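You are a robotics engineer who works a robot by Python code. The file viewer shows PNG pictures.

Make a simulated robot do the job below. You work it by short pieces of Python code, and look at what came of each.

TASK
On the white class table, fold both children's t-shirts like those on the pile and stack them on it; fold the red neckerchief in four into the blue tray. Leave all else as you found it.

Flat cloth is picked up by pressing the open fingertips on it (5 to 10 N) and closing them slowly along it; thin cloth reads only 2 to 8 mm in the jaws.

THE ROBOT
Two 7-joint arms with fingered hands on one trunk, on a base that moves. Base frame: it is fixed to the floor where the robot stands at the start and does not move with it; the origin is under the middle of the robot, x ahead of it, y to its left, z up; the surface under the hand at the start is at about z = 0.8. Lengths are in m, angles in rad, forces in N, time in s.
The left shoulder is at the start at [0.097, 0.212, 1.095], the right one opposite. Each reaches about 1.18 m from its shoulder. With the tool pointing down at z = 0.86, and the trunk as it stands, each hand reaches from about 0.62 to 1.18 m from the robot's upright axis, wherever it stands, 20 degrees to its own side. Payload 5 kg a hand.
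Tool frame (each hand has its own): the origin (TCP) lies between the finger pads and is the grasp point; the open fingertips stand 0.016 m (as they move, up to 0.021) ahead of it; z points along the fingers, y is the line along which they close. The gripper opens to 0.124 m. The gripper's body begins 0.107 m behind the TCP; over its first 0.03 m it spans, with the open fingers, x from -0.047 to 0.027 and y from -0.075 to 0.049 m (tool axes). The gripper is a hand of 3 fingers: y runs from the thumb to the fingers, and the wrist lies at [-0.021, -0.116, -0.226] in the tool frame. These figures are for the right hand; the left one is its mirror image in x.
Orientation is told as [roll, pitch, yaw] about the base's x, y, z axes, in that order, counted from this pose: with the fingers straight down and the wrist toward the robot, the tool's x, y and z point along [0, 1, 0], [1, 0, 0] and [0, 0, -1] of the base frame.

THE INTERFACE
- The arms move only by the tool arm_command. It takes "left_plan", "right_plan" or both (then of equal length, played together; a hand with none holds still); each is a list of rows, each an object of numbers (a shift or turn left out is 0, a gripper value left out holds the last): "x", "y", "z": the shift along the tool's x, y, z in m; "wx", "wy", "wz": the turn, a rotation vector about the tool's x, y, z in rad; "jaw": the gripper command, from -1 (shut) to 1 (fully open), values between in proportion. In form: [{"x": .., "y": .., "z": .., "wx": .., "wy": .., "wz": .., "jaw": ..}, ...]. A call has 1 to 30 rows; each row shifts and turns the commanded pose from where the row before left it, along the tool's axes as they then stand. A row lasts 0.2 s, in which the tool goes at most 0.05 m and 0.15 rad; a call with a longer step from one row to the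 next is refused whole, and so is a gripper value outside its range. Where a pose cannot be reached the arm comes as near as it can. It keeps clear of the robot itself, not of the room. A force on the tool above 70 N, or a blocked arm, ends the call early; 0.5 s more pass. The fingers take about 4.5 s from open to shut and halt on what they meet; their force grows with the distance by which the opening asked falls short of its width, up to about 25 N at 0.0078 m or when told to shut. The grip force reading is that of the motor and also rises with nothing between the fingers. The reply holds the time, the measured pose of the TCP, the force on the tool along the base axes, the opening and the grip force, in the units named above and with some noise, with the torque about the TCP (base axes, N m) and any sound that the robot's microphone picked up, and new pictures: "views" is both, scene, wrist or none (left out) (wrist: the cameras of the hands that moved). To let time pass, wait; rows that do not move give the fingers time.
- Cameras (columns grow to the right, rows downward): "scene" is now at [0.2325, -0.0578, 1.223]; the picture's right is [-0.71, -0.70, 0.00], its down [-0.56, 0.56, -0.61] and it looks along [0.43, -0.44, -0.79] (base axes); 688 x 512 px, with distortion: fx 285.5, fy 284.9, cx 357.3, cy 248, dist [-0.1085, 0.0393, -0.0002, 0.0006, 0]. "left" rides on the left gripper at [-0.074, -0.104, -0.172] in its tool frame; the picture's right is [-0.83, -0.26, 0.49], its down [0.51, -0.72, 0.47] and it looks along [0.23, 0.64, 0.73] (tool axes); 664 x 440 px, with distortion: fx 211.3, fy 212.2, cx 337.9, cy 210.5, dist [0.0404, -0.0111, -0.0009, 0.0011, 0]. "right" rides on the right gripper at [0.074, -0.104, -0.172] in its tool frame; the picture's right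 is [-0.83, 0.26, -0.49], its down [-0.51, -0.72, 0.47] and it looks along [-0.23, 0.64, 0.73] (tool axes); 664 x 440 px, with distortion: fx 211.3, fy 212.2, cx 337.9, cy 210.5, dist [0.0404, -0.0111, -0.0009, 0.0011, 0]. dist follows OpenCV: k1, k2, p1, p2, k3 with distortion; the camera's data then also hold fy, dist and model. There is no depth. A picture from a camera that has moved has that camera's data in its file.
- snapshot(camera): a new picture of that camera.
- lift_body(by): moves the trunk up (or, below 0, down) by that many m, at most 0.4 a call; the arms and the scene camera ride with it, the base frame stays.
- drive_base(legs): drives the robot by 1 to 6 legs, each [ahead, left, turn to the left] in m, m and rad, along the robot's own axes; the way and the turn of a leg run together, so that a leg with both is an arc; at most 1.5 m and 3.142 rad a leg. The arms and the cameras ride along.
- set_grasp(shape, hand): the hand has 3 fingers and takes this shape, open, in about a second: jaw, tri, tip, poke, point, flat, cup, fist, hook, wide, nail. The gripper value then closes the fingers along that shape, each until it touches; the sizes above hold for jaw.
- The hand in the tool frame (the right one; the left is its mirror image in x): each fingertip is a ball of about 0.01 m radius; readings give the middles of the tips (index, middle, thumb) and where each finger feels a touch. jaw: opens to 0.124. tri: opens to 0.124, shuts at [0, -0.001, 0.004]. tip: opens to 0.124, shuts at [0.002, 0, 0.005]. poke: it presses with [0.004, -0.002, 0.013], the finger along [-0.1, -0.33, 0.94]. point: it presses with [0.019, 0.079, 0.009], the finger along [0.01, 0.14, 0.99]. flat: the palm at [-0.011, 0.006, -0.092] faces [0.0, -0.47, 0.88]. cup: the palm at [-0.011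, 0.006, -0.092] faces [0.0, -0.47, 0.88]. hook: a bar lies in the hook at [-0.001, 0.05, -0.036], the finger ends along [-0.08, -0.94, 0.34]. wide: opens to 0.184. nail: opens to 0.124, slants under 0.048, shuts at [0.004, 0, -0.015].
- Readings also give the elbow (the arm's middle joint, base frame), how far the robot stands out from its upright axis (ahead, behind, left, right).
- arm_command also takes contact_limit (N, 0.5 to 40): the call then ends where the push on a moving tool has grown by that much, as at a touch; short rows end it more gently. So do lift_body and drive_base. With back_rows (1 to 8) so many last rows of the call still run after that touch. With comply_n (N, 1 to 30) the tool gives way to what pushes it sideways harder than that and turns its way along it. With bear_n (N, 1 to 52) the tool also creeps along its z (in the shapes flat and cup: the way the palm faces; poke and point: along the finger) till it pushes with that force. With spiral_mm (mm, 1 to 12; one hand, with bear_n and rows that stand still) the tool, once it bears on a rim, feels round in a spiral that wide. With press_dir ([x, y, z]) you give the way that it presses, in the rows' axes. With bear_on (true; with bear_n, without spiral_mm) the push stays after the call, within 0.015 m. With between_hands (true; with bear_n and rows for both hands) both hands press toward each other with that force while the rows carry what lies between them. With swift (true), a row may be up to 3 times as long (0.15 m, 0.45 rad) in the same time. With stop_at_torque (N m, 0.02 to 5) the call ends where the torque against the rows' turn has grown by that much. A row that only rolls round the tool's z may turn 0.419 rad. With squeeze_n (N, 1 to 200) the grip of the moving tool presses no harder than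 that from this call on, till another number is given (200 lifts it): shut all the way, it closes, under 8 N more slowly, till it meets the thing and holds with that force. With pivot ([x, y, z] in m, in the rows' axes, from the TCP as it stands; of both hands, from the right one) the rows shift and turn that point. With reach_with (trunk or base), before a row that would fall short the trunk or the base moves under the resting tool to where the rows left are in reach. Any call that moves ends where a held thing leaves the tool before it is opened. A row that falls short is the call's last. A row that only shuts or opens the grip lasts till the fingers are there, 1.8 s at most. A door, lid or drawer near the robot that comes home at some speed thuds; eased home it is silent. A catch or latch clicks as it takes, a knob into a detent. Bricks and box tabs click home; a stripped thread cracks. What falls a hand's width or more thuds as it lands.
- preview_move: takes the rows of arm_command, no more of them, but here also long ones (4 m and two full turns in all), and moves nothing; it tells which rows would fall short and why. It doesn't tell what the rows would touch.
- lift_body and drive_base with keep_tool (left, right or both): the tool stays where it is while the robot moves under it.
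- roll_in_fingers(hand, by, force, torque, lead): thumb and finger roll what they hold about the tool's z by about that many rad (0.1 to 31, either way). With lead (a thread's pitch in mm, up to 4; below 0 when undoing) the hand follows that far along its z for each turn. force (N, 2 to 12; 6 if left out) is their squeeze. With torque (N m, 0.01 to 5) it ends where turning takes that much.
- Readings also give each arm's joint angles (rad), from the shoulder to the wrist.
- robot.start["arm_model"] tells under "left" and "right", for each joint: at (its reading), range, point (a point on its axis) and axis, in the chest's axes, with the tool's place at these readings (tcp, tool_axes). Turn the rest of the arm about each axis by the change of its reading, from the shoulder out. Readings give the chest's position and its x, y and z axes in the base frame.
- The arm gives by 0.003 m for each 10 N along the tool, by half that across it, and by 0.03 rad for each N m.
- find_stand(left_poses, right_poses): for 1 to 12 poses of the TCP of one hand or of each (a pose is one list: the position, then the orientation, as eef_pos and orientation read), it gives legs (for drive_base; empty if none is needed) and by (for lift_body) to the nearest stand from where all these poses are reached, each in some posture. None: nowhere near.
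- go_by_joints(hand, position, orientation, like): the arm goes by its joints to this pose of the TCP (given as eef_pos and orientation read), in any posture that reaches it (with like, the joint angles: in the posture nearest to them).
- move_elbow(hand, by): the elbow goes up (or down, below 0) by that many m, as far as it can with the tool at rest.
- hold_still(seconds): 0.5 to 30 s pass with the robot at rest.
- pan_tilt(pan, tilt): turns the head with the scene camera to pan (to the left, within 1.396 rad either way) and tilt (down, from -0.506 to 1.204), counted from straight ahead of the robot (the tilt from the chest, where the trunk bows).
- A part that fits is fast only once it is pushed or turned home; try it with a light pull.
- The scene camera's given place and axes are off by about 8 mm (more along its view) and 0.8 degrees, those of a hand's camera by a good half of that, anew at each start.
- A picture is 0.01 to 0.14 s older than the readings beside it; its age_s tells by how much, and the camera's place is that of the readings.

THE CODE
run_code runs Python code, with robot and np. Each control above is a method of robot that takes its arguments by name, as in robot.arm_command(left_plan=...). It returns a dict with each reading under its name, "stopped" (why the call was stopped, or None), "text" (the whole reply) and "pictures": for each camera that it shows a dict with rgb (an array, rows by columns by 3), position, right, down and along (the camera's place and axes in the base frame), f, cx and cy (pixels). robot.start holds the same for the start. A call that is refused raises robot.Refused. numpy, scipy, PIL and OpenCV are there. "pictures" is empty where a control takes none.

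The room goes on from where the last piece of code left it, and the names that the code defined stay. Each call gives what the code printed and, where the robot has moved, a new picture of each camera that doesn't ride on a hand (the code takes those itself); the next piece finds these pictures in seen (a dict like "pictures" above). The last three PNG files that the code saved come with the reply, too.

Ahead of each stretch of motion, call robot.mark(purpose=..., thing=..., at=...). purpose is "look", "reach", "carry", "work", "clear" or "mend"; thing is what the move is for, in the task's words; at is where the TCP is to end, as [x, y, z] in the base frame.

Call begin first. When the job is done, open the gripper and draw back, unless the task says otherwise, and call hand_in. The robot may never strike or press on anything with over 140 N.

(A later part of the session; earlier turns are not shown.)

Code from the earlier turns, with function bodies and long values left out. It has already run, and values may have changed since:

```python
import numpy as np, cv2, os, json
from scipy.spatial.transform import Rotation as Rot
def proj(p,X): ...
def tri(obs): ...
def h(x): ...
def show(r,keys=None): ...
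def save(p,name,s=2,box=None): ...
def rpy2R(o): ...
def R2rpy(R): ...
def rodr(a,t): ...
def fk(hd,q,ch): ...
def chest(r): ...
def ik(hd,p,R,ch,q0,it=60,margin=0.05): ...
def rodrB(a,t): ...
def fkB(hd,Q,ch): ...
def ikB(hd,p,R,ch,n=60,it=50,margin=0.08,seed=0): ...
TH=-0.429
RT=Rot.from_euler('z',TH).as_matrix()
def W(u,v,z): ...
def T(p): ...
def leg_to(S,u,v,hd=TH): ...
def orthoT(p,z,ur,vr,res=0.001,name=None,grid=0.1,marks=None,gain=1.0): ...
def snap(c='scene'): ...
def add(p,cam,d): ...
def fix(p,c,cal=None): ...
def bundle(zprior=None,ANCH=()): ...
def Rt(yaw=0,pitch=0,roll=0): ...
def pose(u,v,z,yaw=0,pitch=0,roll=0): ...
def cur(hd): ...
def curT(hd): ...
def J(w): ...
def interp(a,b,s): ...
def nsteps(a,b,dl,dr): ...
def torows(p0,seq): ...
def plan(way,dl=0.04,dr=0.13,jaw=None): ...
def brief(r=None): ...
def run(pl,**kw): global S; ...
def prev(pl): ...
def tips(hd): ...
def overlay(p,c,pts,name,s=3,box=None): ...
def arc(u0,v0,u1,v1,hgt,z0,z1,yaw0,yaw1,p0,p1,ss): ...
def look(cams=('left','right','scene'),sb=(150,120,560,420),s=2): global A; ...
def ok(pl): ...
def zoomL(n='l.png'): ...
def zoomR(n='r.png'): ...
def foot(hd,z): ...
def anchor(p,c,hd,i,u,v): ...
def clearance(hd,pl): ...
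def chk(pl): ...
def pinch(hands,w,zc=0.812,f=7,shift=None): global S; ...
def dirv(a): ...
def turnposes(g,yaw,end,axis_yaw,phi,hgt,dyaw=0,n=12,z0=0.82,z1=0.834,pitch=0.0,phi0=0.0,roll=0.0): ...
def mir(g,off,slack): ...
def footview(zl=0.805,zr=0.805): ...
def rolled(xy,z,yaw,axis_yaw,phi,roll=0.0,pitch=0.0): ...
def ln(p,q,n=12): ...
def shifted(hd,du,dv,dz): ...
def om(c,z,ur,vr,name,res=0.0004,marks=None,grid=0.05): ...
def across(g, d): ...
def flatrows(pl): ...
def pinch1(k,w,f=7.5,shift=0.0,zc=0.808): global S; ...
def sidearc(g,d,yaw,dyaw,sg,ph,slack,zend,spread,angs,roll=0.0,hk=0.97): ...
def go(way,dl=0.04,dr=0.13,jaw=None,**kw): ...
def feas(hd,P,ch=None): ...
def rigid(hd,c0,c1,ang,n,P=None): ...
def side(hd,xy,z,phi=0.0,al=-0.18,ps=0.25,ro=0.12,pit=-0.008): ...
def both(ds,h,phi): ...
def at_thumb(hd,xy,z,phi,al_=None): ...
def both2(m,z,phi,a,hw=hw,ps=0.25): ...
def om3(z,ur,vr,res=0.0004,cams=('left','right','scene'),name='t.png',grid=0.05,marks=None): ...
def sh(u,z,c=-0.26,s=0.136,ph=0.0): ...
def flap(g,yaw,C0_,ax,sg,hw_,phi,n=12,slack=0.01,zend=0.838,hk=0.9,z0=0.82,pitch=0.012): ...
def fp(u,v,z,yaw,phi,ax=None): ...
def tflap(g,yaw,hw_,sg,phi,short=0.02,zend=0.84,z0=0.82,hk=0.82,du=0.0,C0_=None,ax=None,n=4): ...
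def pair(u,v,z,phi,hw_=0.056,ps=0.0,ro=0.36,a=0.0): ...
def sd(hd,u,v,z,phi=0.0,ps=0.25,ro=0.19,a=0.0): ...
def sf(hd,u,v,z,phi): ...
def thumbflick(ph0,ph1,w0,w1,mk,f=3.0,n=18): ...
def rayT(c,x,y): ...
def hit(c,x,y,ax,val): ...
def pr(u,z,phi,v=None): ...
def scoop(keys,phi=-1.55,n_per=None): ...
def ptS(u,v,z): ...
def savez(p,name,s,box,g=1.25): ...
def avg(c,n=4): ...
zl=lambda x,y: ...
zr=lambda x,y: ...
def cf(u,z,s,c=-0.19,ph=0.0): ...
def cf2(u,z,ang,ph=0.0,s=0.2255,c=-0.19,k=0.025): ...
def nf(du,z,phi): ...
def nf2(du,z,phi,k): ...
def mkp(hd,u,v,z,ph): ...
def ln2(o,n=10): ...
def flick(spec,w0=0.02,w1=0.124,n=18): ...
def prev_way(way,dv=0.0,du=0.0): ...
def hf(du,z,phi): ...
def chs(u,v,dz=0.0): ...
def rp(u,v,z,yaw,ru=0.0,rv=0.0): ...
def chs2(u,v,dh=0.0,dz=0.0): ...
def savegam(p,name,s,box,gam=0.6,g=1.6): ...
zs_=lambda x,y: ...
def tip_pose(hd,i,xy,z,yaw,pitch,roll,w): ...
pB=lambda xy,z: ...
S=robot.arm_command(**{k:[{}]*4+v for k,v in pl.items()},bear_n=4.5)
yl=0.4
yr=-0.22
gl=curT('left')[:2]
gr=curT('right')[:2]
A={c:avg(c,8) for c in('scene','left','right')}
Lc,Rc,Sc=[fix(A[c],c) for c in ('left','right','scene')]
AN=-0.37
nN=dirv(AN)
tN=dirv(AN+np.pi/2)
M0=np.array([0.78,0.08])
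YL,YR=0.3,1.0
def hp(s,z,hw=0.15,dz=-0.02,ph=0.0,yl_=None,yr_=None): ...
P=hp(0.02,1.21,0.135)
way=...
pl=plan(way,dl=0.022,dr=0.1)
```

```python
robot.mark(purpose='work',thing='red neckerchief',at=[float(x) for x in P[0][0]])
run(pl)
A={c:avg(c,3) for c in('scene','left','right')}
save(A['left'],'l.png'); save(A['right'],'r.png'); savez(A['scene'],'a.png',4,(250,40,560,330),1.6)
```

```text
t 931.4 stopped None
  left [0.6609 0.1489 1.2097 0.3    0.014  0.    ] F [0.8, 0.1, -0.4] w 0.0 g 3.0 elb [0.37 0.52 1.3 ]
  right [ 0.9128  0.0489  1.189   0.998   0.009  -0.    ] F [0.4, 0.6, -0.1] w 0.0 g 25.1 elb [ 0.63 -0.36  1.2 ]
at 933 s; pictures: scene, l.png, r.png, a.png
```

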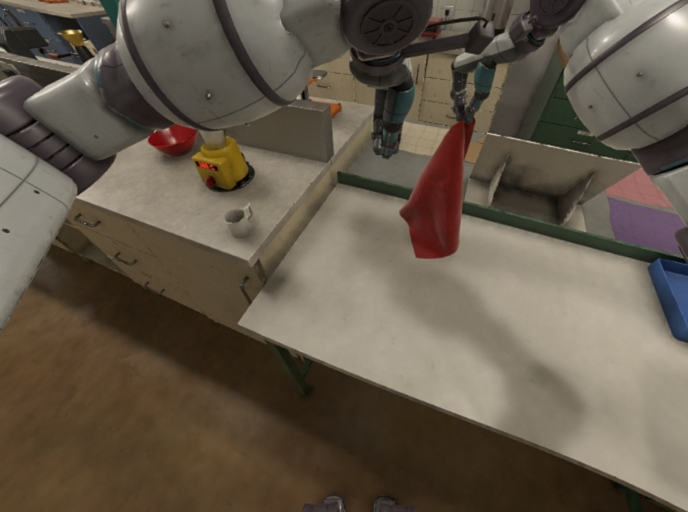

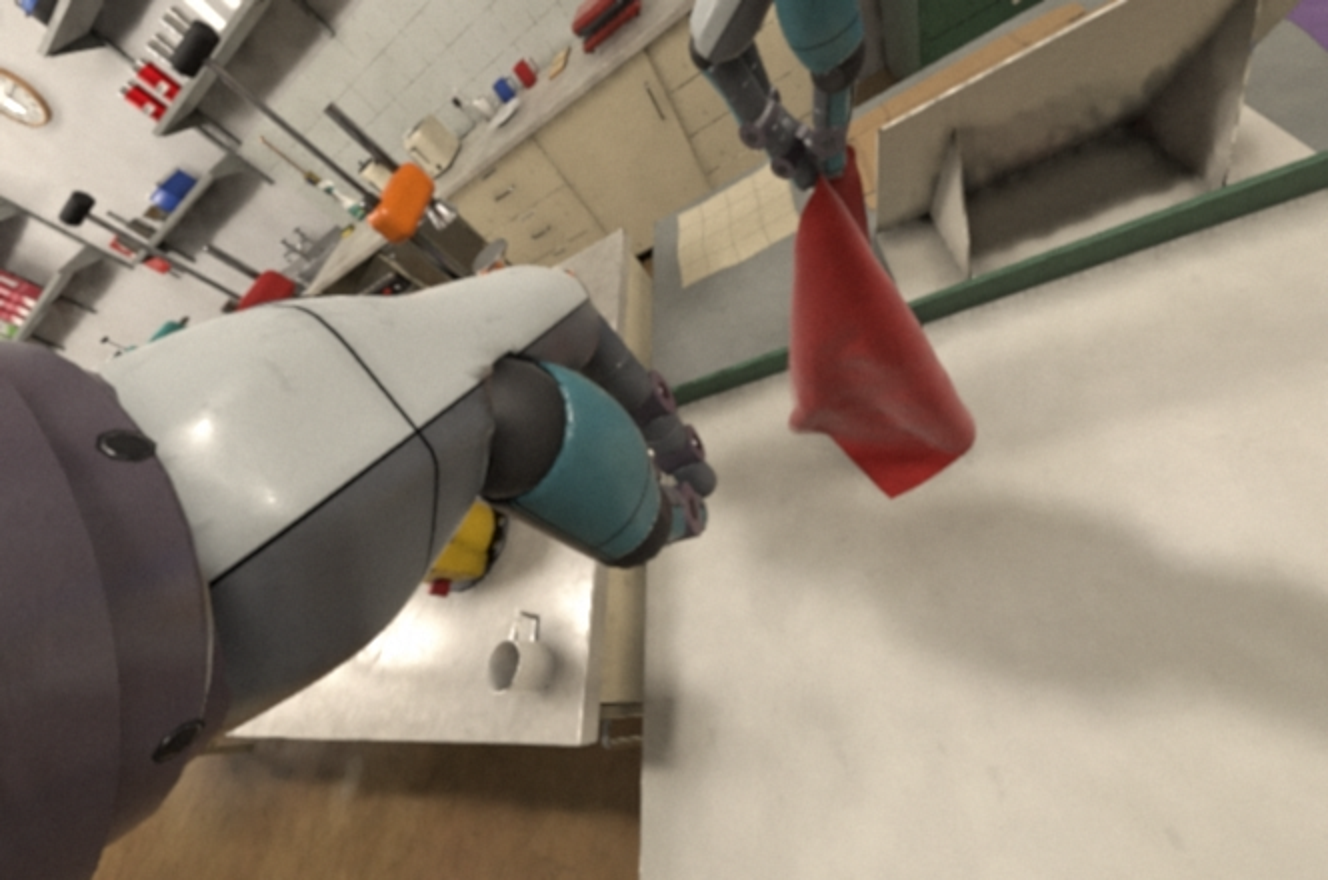

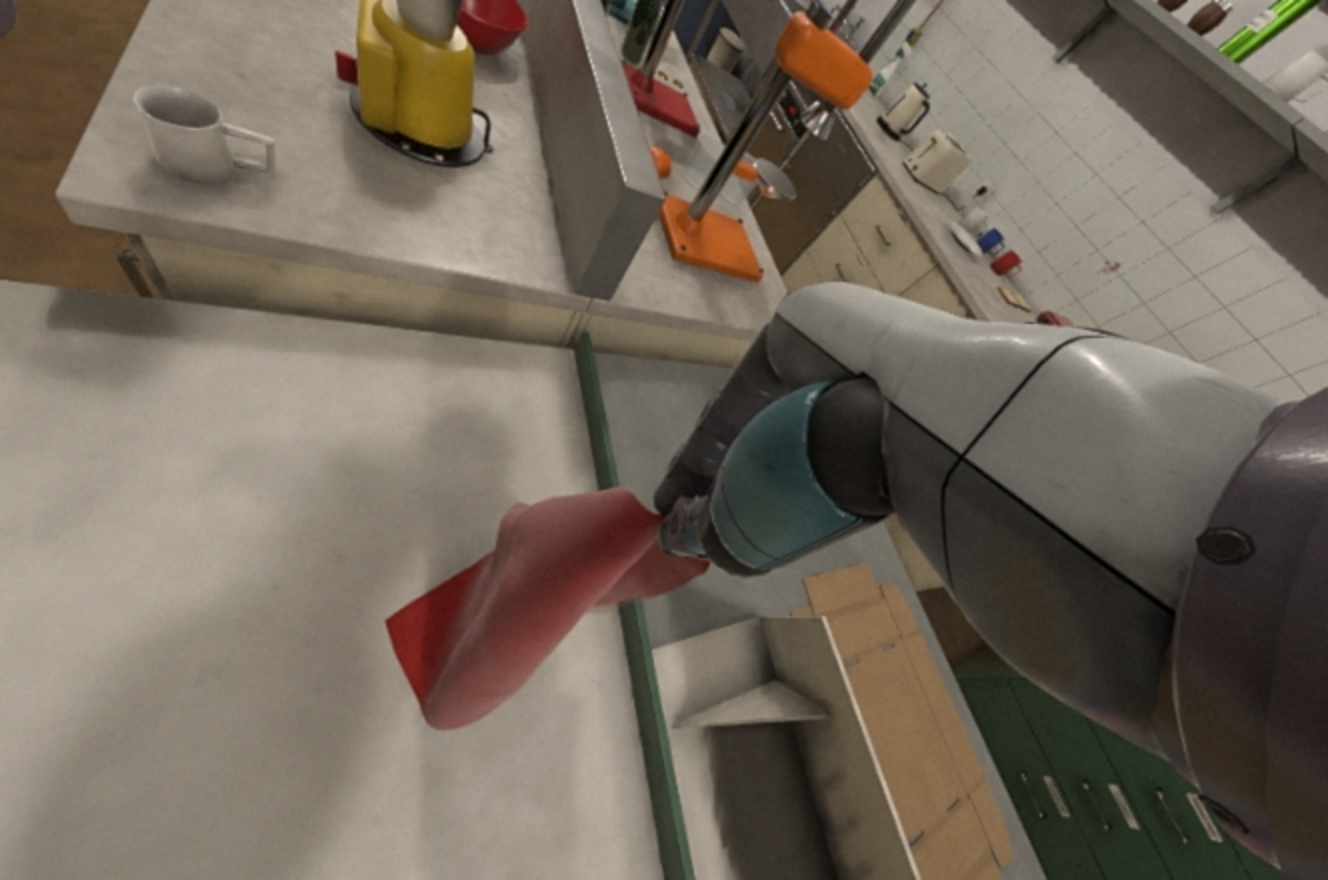

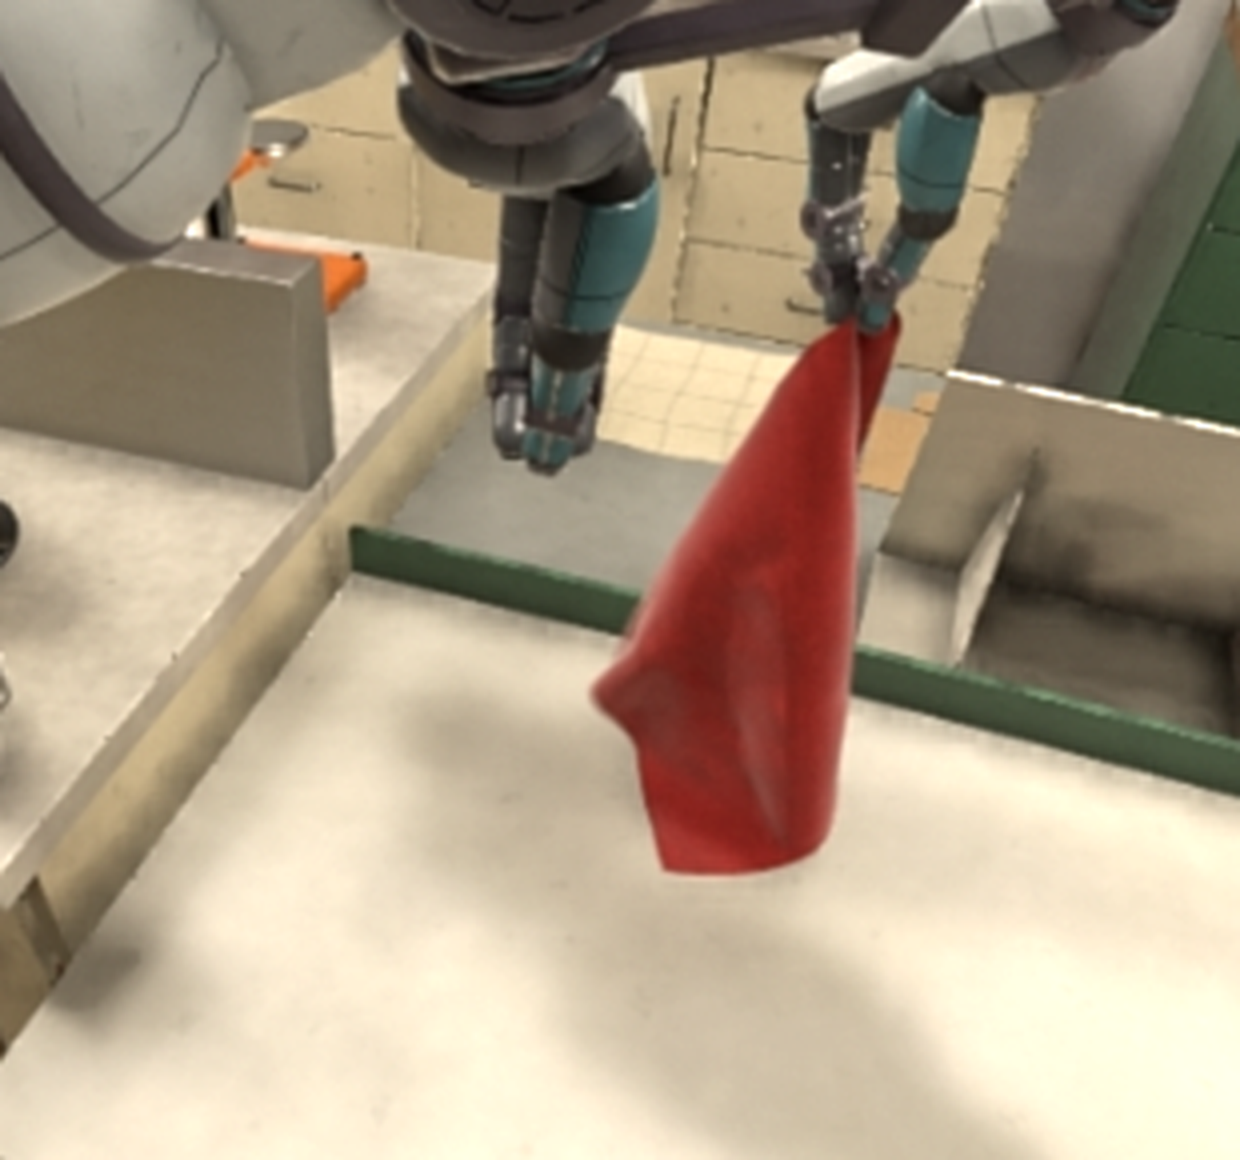

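```python
A={c:avg(c,8) for c in('scene','left','right')}
savegam(A['left'],'l.png',6,(370,55,510,265),0.85,1.6); savegam(A['scene'],'a.png',8,(385,105,490,270),0.85,1.8); savegam(A['right'],'r.png',7,(180,230,370,380),0.85,1.9)
```

```text
at 935 s; pictures: l.png, a.png, r.png
```

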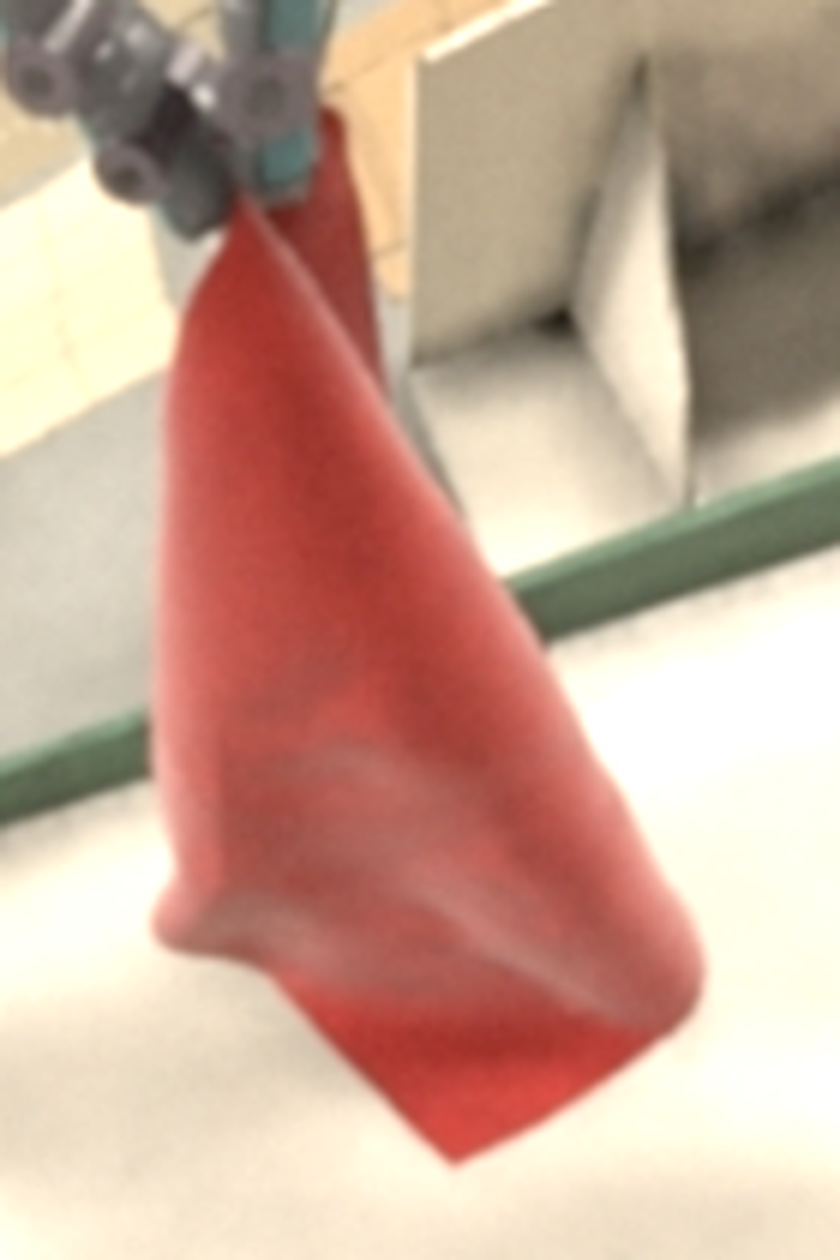

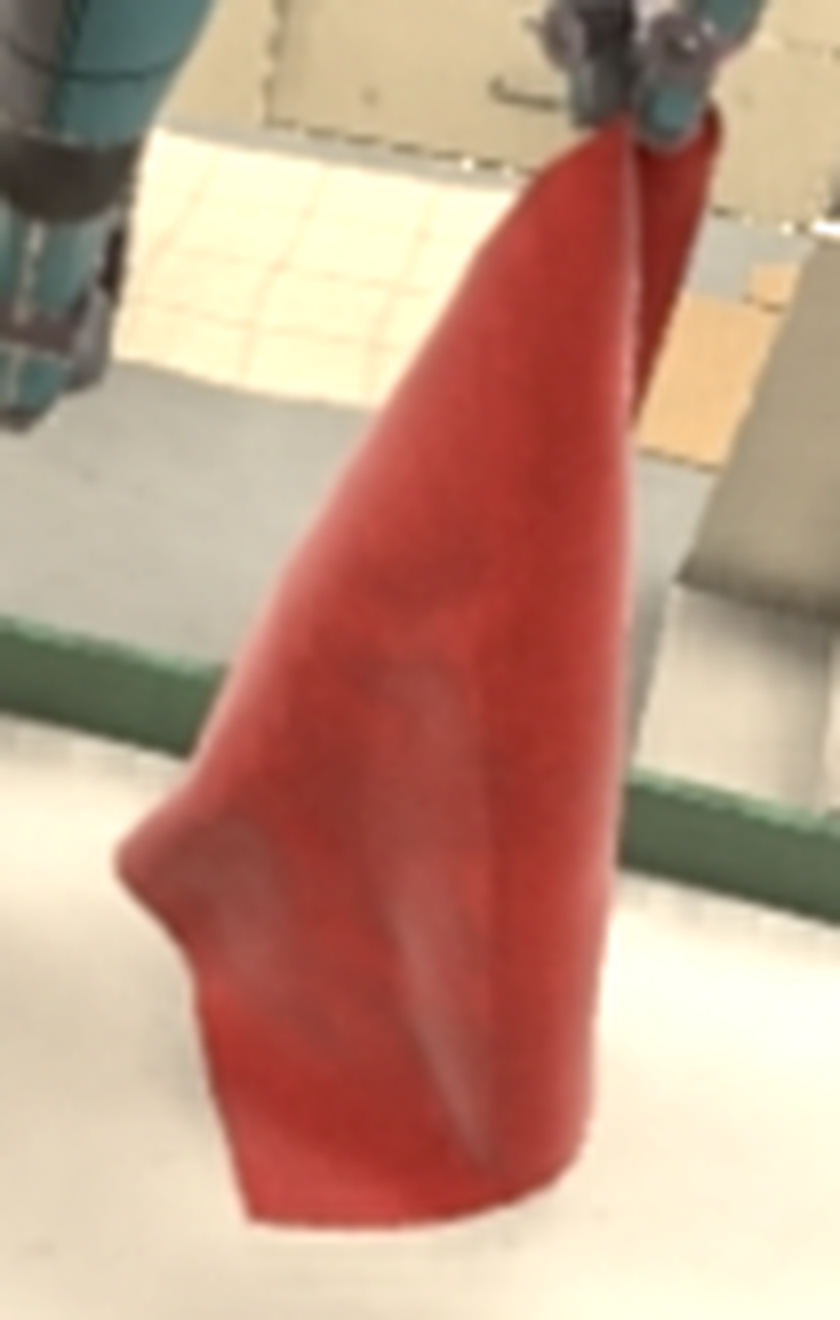

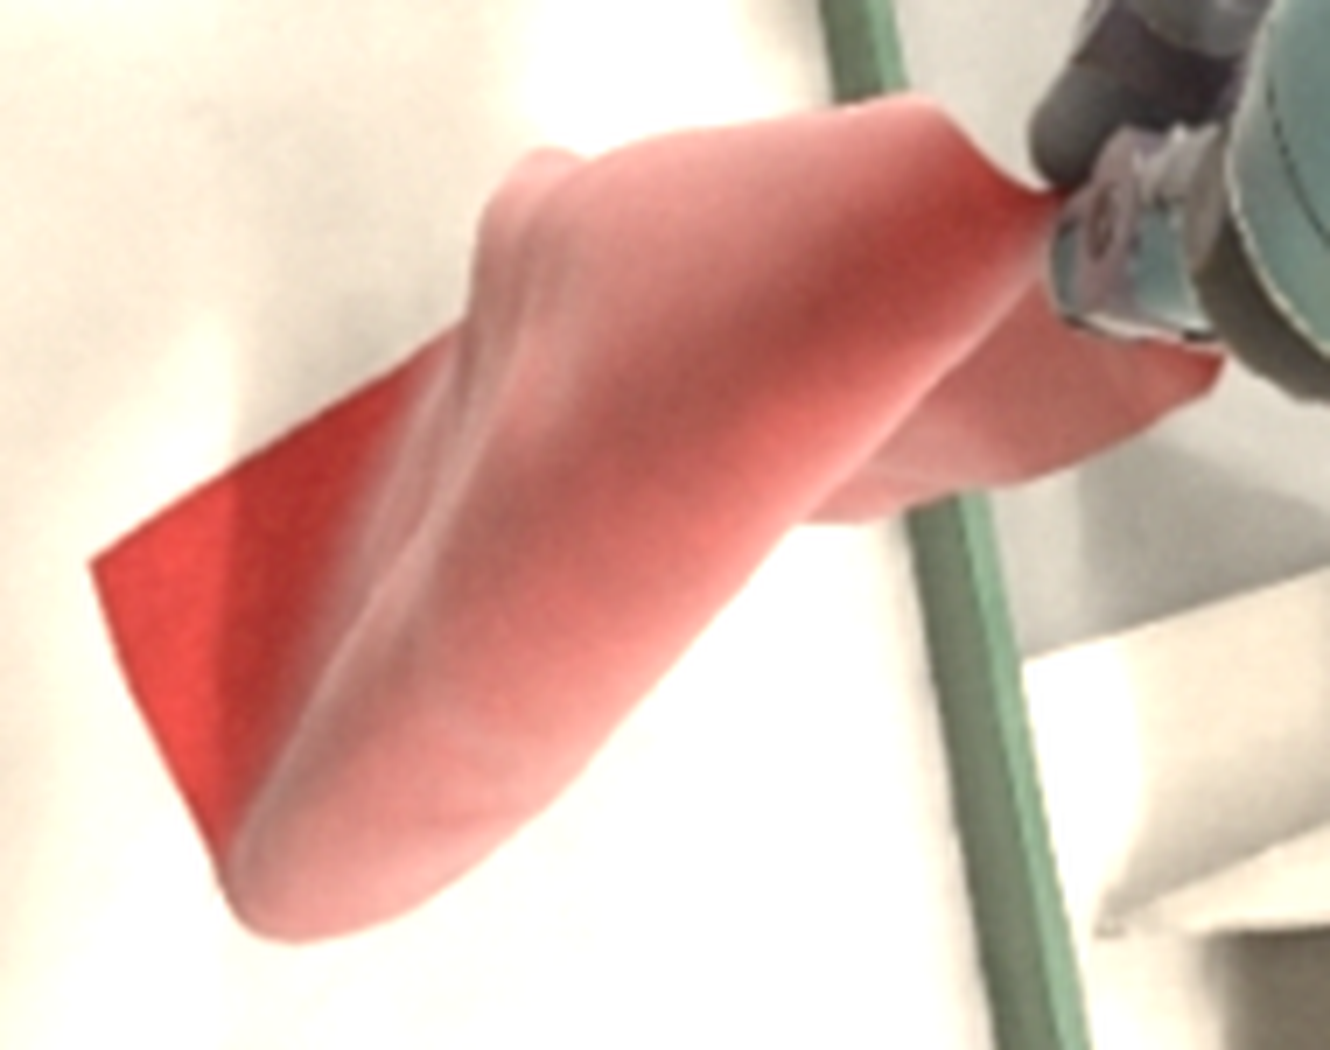

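```python
Lc,Rc,Sc=[fix(A[c],c) for c in ('left','right','scene')]
zl=lambda x,y:(Lc,370+x/6,55+y/6); zr=lambda x,y:(Rc,180+x/7,230+y/7); zs_=lambda x,y:(Sc,385+x/8,105+y/8)
for nm,o in (('A',[zl(455,1165),zr(92,565),zs_(250,1218)]),('bumpL',[zl(155,930),zr(540,150),zs_(115,865)]),('lobeR',[zl(690,1010),zr(240,910),zs_(570,1170)]),('kink',[zl(180,320),zr(920,95),zs_(480,250)]),('top2',[zl(335,110),zs_(718,115)])):
    X,e=tri(o); print(nm,T(X).round(3),e)
for u,v,z in ((0.9,0.1,1.33),(0.85,0.05,1.3),(0.7,-0.1,1.1),(0.52,-0.2,0.86)):
    print((u,v,z),[(y,feas('right',rp(u,v,z,y))) for y in (1.5,1.9,2.3)])
```

```text
A [0.789 0.07  0.799] [0.0035, 0.0039, 0.0019]
bumpL [0.911 0.167 0.842] [0.002, 0.0013, 0.0008]
lobeR [ 0.824 -0.027  0.834] [0.0081, 0.0021, 0.0071]
kink [0.912 0.076 1.134] [0.0094, 0.0018, 0.008]
top2 [0.899 0.025 1.186] [0.0011, 0.0011]
(0.9, 0.1, 1.33) [(1.5, (0.25, array([ 0.67, -0.25,  1.28]))), (1.9, (0.37, array([ 0.66, -0.28,  1.38]))), (2.3, (0.08, array([ 0.67, -0.21,  1.38])))]
(0.85, 0.05, 1.3) [(1.5, (0.5, array([ 0.64, -0.38,  1.31]))), (1.9, (0.45, array([ 0.65, -0.37,  1.36]))), (2.3, (0.32, array([ 0.65, -0.33,  1.41])))]
(0.7, -0.1, 1.1) [(1.5, (0.42, array([ 0.49, -0.54,  1.13]))), (1.9, (0.53, array([ 0.51, -0.54,  1.18]))), (2.3, (0.33, array([ 0.55, -0.51,  1.19])))]
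(0.52, -0.2, 0.86) [(1.5, (0.17, array([ 0.18, -0.57,  1.  ]))), (1.9, (0.26, array([ 0.26, -0.6 ,  1.05]))), (2.3, (0.32, array([ 0.31, -0.59,  1.05])))]
at 935 s; pictures: none, as the robot has not moved
```

```python
for x,y in ((880,520),(800,522),(1050,470),(1215,385)):
    print((x,y),[hit(Rc,180+x/7,230+y/7,2,z) for z in (0.86,0.95,1.05,1.15)])
for u,v,z in ((0.86,0.0,1.30),(0.8,-0.05,1.30),(0.75,-0.1,1.3)):
    print((u,v,z),[(y,feas('right',rp(u,v,z,y))) for y in (-0.4,0.0,0.3)])
```

```text
(880, 520) [array([1.004, 0.026, 0.86 ]), array([0.967, 0.021, 0.95 ]), array([0.926, 0.017, 1.05 ]), array([0.884, 0.012, 1.15 ])]
(800, 522) [array([0.977, 0.031, 0.86 ]), array([0.945, 0.025, 0.95 ]), array([0.909, 0.02 , 1.05 ]), array([0.873, 0.014, 1.15 ])]
(1050, 470) [array([1.07 , 0.029, 0.86 ]), array([1.021, 0.024, 0.95 ]), array([0.966, 0.018, 1.05 ]), array([0.912, 0.013, 1.15 ])]
(1215, 385) [array([1.148, 0.045, 0.86 ]), array([1.085, 0.037, 0.95 ]), array([1.015, 0.029, 1.05 ]), array([0.945, 0.02 , 1.15 ])]
(0.86, 0.0, 1.3) [(-0.4, (0.13, array([ 0.63, -0.39,  1.42]))), (0.0, (0.23, array([ 0.63, -0.41,  1.35]))), (0.3, (0.4, array([ 0.62, -0.43,  1.35])))]
(0.8, -0.05, 1.3) [(-0.4, (0.09, array([ 0.6 , -0.45,  1.42]))), (0.0, (0.16, array([ 0.6 , -0.46,  1.34]))), (0.3, (0.33, array([ 0.59, -0.48,  1.33])))]
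(0.75, -0.1, 1.3) [(-0.4, (0.3, array([ 0.48, -0.48,  1.6 ]))), (0.0, (0.14, array([ 0.57, -0.51,  1.33]))), (0.3, (0.27, array([ 0.56, -0.53,  1.31])))]
at 935 s; pictures: none, as the robot has not moved
```

```python
ch0=chest(S); b0=T(np.r_[S['robot x, y, heading'][:2],0]); h0=S['robot x, y, heading'][2]-TH
for b in ((0.04,-0.12),(0.0,-0.12)):
  c=chs2(b[0],b[1],-h0); print('base',b)
  for u,v,z in ((0.86,-0.25,1.29),(0.8,-0.2,1.29),(0.85,-0.15,1.29)):
    print('  ',(u,v,z),[(y,feas('right',rp(u,v,z,y),c)) for y in (-0.6,-0.2,0.2)])
def Raxes(zd,yd):
    z=np.array(zd,float); z/=np.linalg.norm(z); y=np.array(yd,float); y-=z*(y@z); y/=np.linalg.norm(y)
    return RT@np.column_stack([np.cross(y,z),y,z])
c=chs2(0.04,-0.12,-h0)
for az in (-0.4,-0.8,-1.2):
  for dn in (0.0,0.6):
    zd=[np.cos(az)*np.cos(dn),np.sin(az)*np.cos(dn),-np.sin(dn)]
    print(az,dn,[feas('left',(W(0.8,-0.18,0.97),Raxes(zd,[*(s*dirv(az+np.pi/2)),0])),c) for s in (1,-1)])
```

```text
base (0.04, -0.12)
   (0.86, -0.25, 1.29) [(-0.6, (0.2, array([ 0.51, -0.55,  1.4 ]))), (-0.2, (0.31, array([ 0.5 , -0.58,  1.35]))), (0.2, (0.48, array([ 0.49, -0.59,  1.32])))]
   (0.8, -0.2, 1.29) [(-0.6, (0.09, array([ 0.51, -0.54,  1.4 ]))), (-0.2, (0.23, array([ 0.51, -0.57,  1.35]))), (0.2, (0.53, array([ 0.48, -0.6 ,  1.38])))]
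   (0.85, -0.15, 1.29) [(-0.6, (0.12, array([ 0.54, -0.48,  1.4 ]))), (-0.2, (0.28, array([ 0.53, -0.51,  1.36]))), (0.2, (0.63, array([ 0.51, -0.55,  1.41])))]
base (0.0, -0.12)
   (0.86, -0.25, 1.29) [(-0.6, (0.27, array([ 0.48, -0.53,  1.41]))), (-0.2, (0.39, array([ 0.47, -0.56,  1.36]))), (0.2, (0.51, array([ 0.46, -0.57,  1.33])))]
   (0.8, -0.2, 1.29) [(-0.6, (0.16, array([ 0.48, -0.53,  1.41]))), (-0.2, (0.28, array([ 0.47, -0.55,  1.35]))), (0.2, (0.51, array([ 0.46, -0.58,  1.35])))]
   (0.85, -0.15, 1.29) [(-0.6, (0.2, array([ 0.5 , -0.46,  1.41]))), (-0.2, (0.34, array([ 0.5 , -0.49,  1.37]))), (0.2, (0.51, array([ 0.49, -0.52,  1.35])))]
-0.4 0.0 [(0.63, array([0.31, 0.17, 0.91])), (0.77, array([0.4 , 0.37, 1.1 ]))]
-0.4 0.6 [(0.44, array([0.3 , 0.09, 0.89])), (0.75, array([0.39, 0.31, 1.02]))]
-0.8 0.0 [(0.57, array([0.31, 0.27, 0.94])), (1.01, array([0.39, 0.35, 1.06]))]
-0.8 0.6 [(0.6, array([0.34, 0.22, 0.93])), (0.97, array([0.45, 0.34, 1.14]))]
-1.2 0.0 [(0.6, array([0.34, 0.34, 1.  ])), (0.72, array([0.44, 0.28, 1.06]))]
-1.2 0.6 [(0.63, array([0.42, 0.36, 1.1 ])), (0.87, array([0.51, 0.29, 1.21]))]
at 935 s; pictures: none, as the robot has not moved
```

```python
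def hz(u,v,z,az,dn): return (W(u,v,z),Raxes([np.cos(az)*np.cos(dn),np.sin(az)*np.cos(dn),-np.sin(dn)],[*dirv(az+np.pi/2),0]))
robot.mark(purpose='mend',thing='red neckerchief',at=[float(x) for x in W(0.80,-0.25,0.97)])
way={'right':[pose(0.90,0.07,1.28,0.8,0.012,0),pose(0.90,0.10,1.29,0.22,0.012,0)],'left':[hz(0.65,0.2,1.16,-0.8,1.1),hz(0.66,0.24,1.08,-0.63,0.55)]}
go(way,dl=0.025,dr=0.1,jaw={'left':J(0.05)})
lg=leg_to(S,0.02,-0.12); print(lg)
S=robot.drive_base(legs=[lg]); brief(); print(T(np.r_[S['robot x, y, heading'][:2],0]),S['robot x, y, heading'][2]-TH)
```

```text
reach True {'right': (0.295, 'palm', 'carton', 0), 'left': (0.183, 'palm', 'mug', 12)}
t 938.3 stopped None
  left [ 0.6609  0.2391  1.0813  0.937  -0.004  -1.021 ] F [0.4, -0.5, -0.2] w 0.0486 g 0.1 elb [0.14 0.59 1.1 ]
  right [0.8996 0.1001 1.291  0.223  0.009  0.005 ] F [0.2, 0.6, 0.2] w 0.0 g 25.0 elb [ 0.66 -0.29  1.27]
[-0.06397385494723924, -0.07227685811238163, -0.372]
t 940.5 stopped None
  left [ 0.6705 -0.0754  1.082   0.569  -0.005  -1.019 ] F [0.1, -0.5, -0.2] w 0.0486 g 0.0 elb [0.31 0.44 1.1 ]
  right [ 0.8433 -0.2919  1.292  -0.147   0.011   0.004 ] F [0.7, 0.4, -0.1] w 0.0 g 24.9 elb [ 0.48 -0.57  1.27]
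[ 0.02399227 -0.11856416  0.        ] 0.009000000000000008
at 941 s; pictures: scene
```

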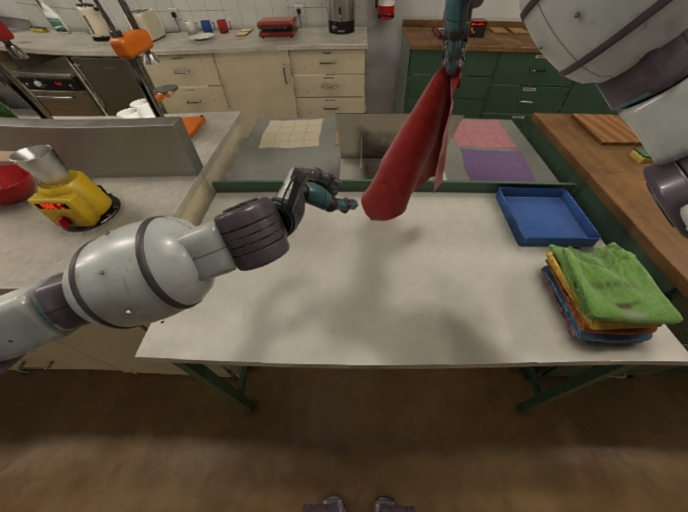

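```python
A={c:avg(c,6) for c in('scene','left','right')}
save(A['left'],'l.png'); save(A['right'],'r.png'); savegam(A['scene'],'a.png',6,(350,50,520,270),0.85,1.7)
```

```text
at 946 s; pictures: l.png, r.png, a.png
```

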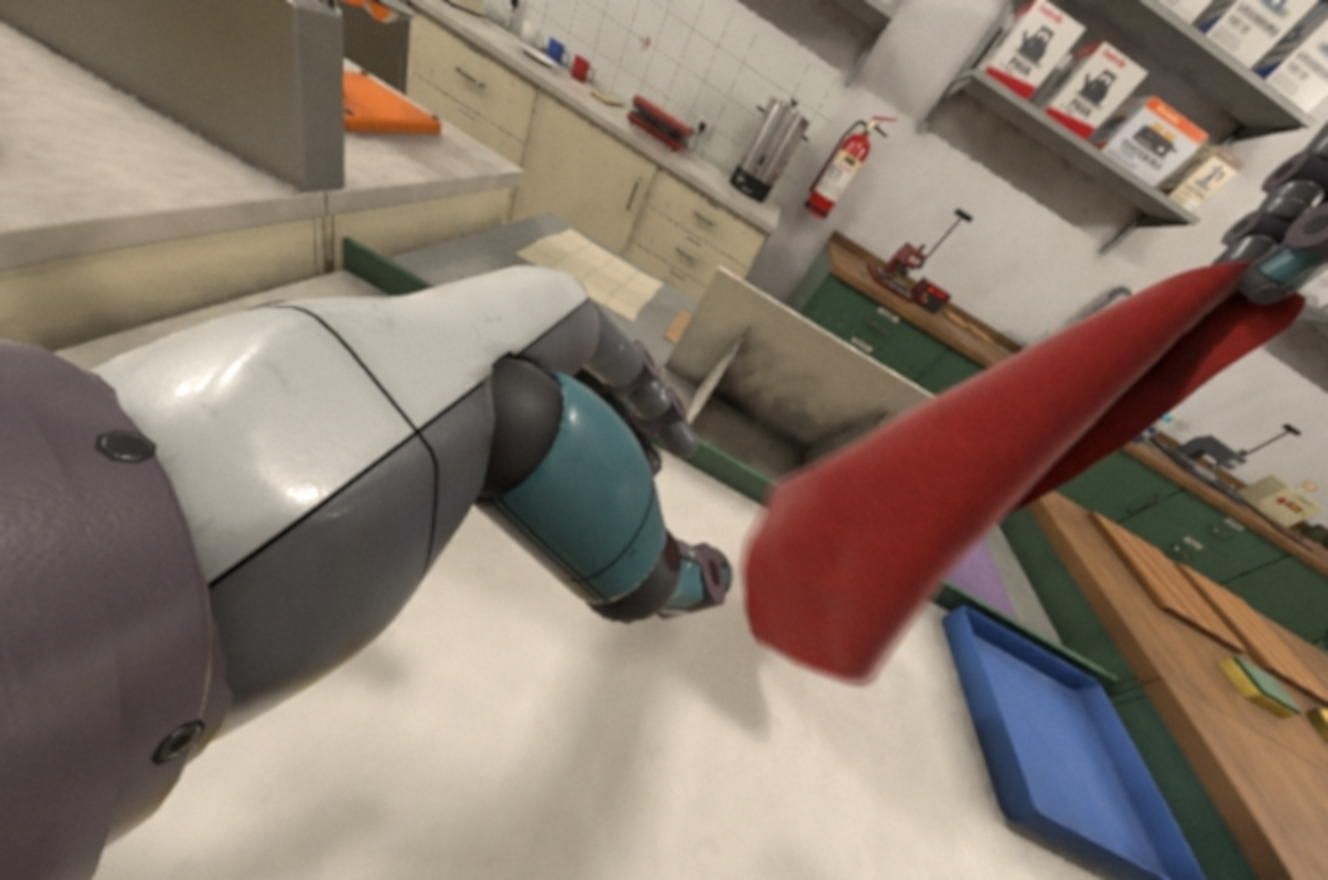

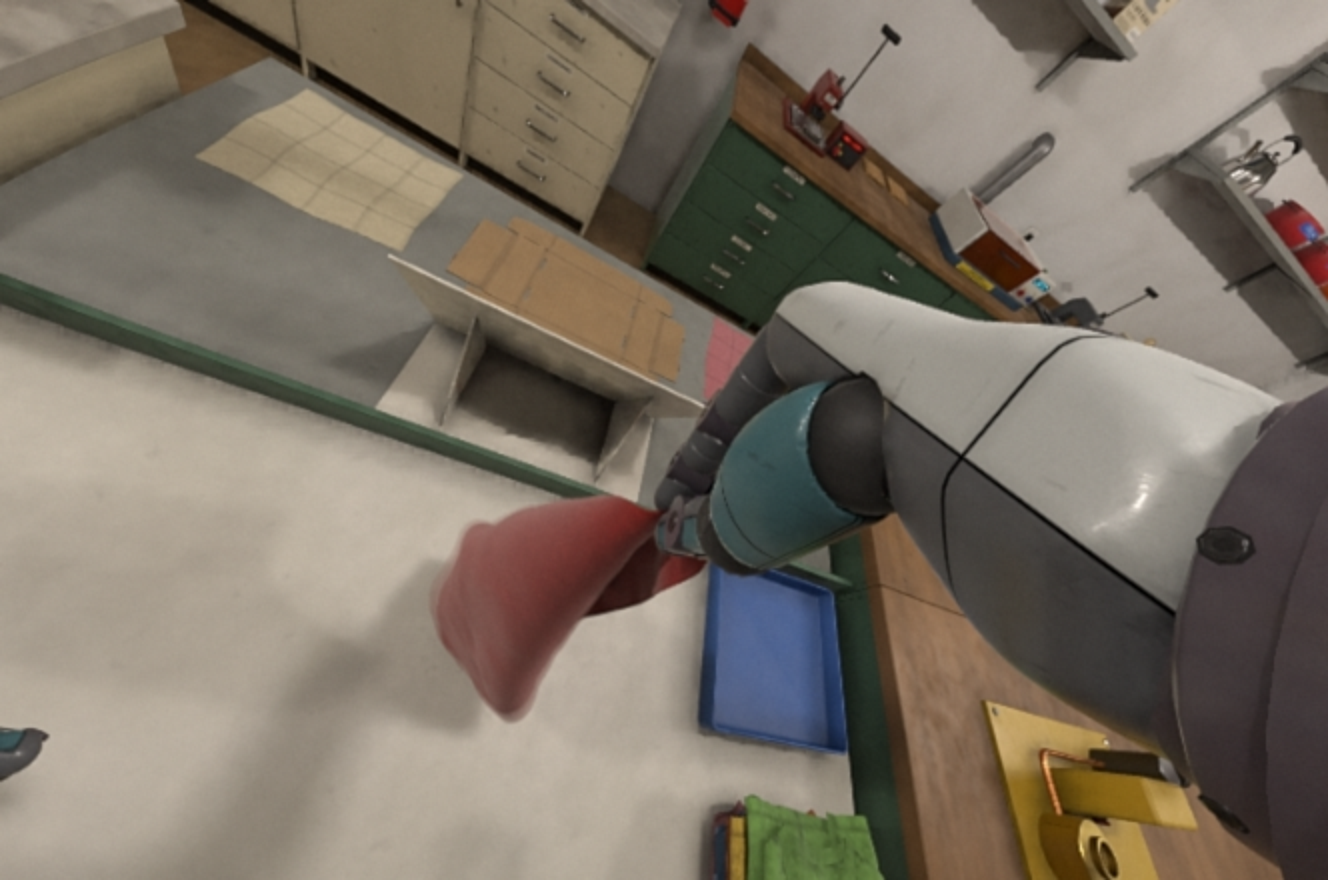

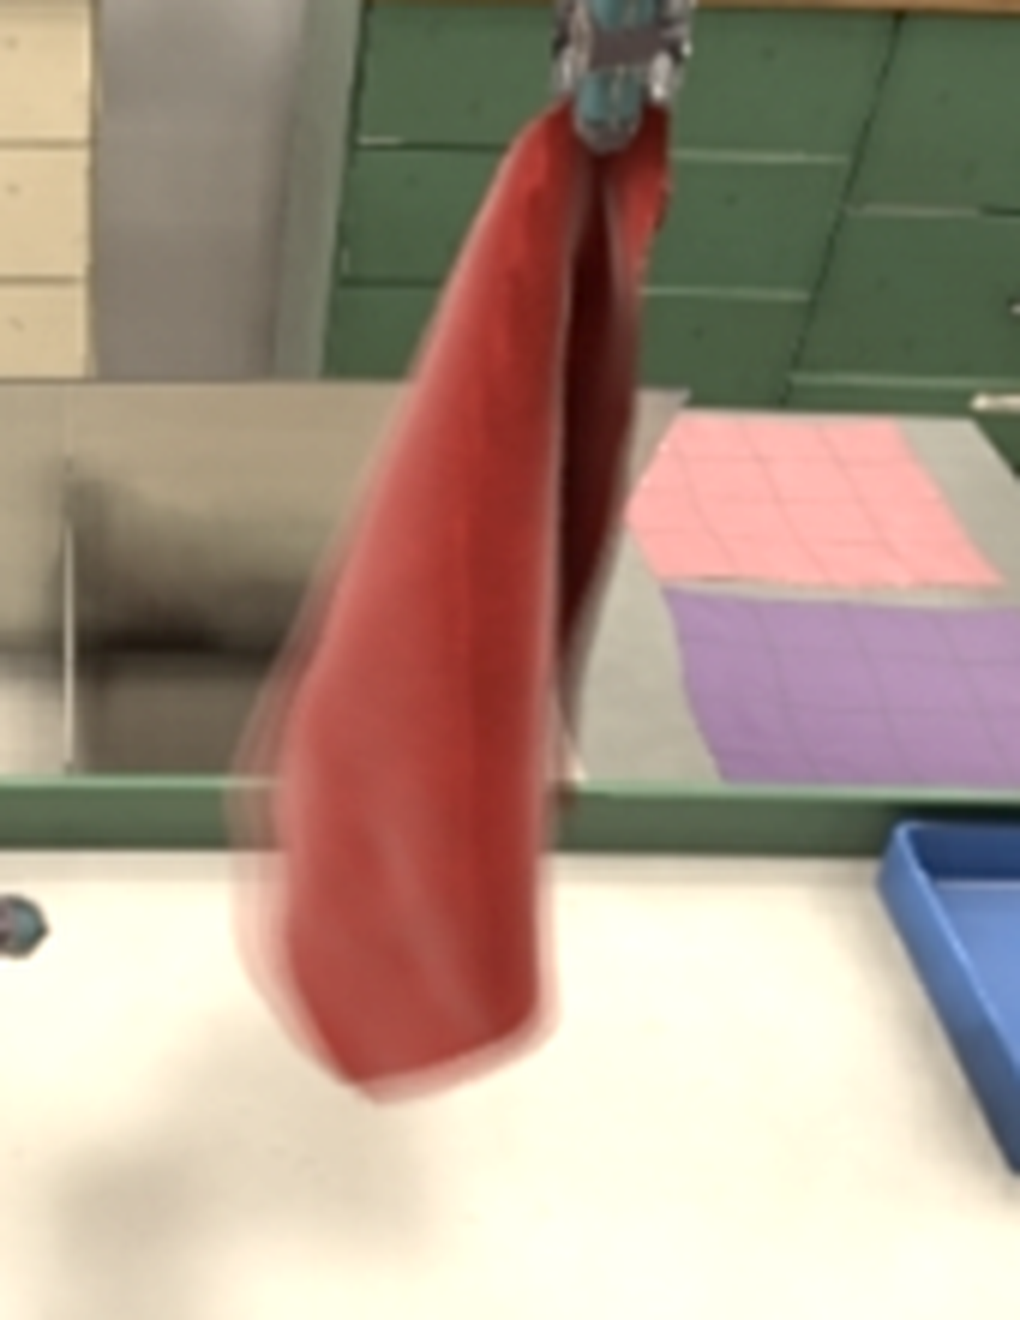

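```python
savegam(seen['scene'],'b.png',6,(350,50,520,270),0.85,1.7)
S=robot.hold_still(seconds=3)
A={c:snap(c) for c in('scene','left','right')}
savegam(A['scene'],'a.png',6,(350,50,520,270),0.85,1.7); savegam(A['right'],'r.png',7,(200,235,370,380),0.85,1.9)
```

```text
at 950 s; pictures: scene, b.png, a.png, r.png
```

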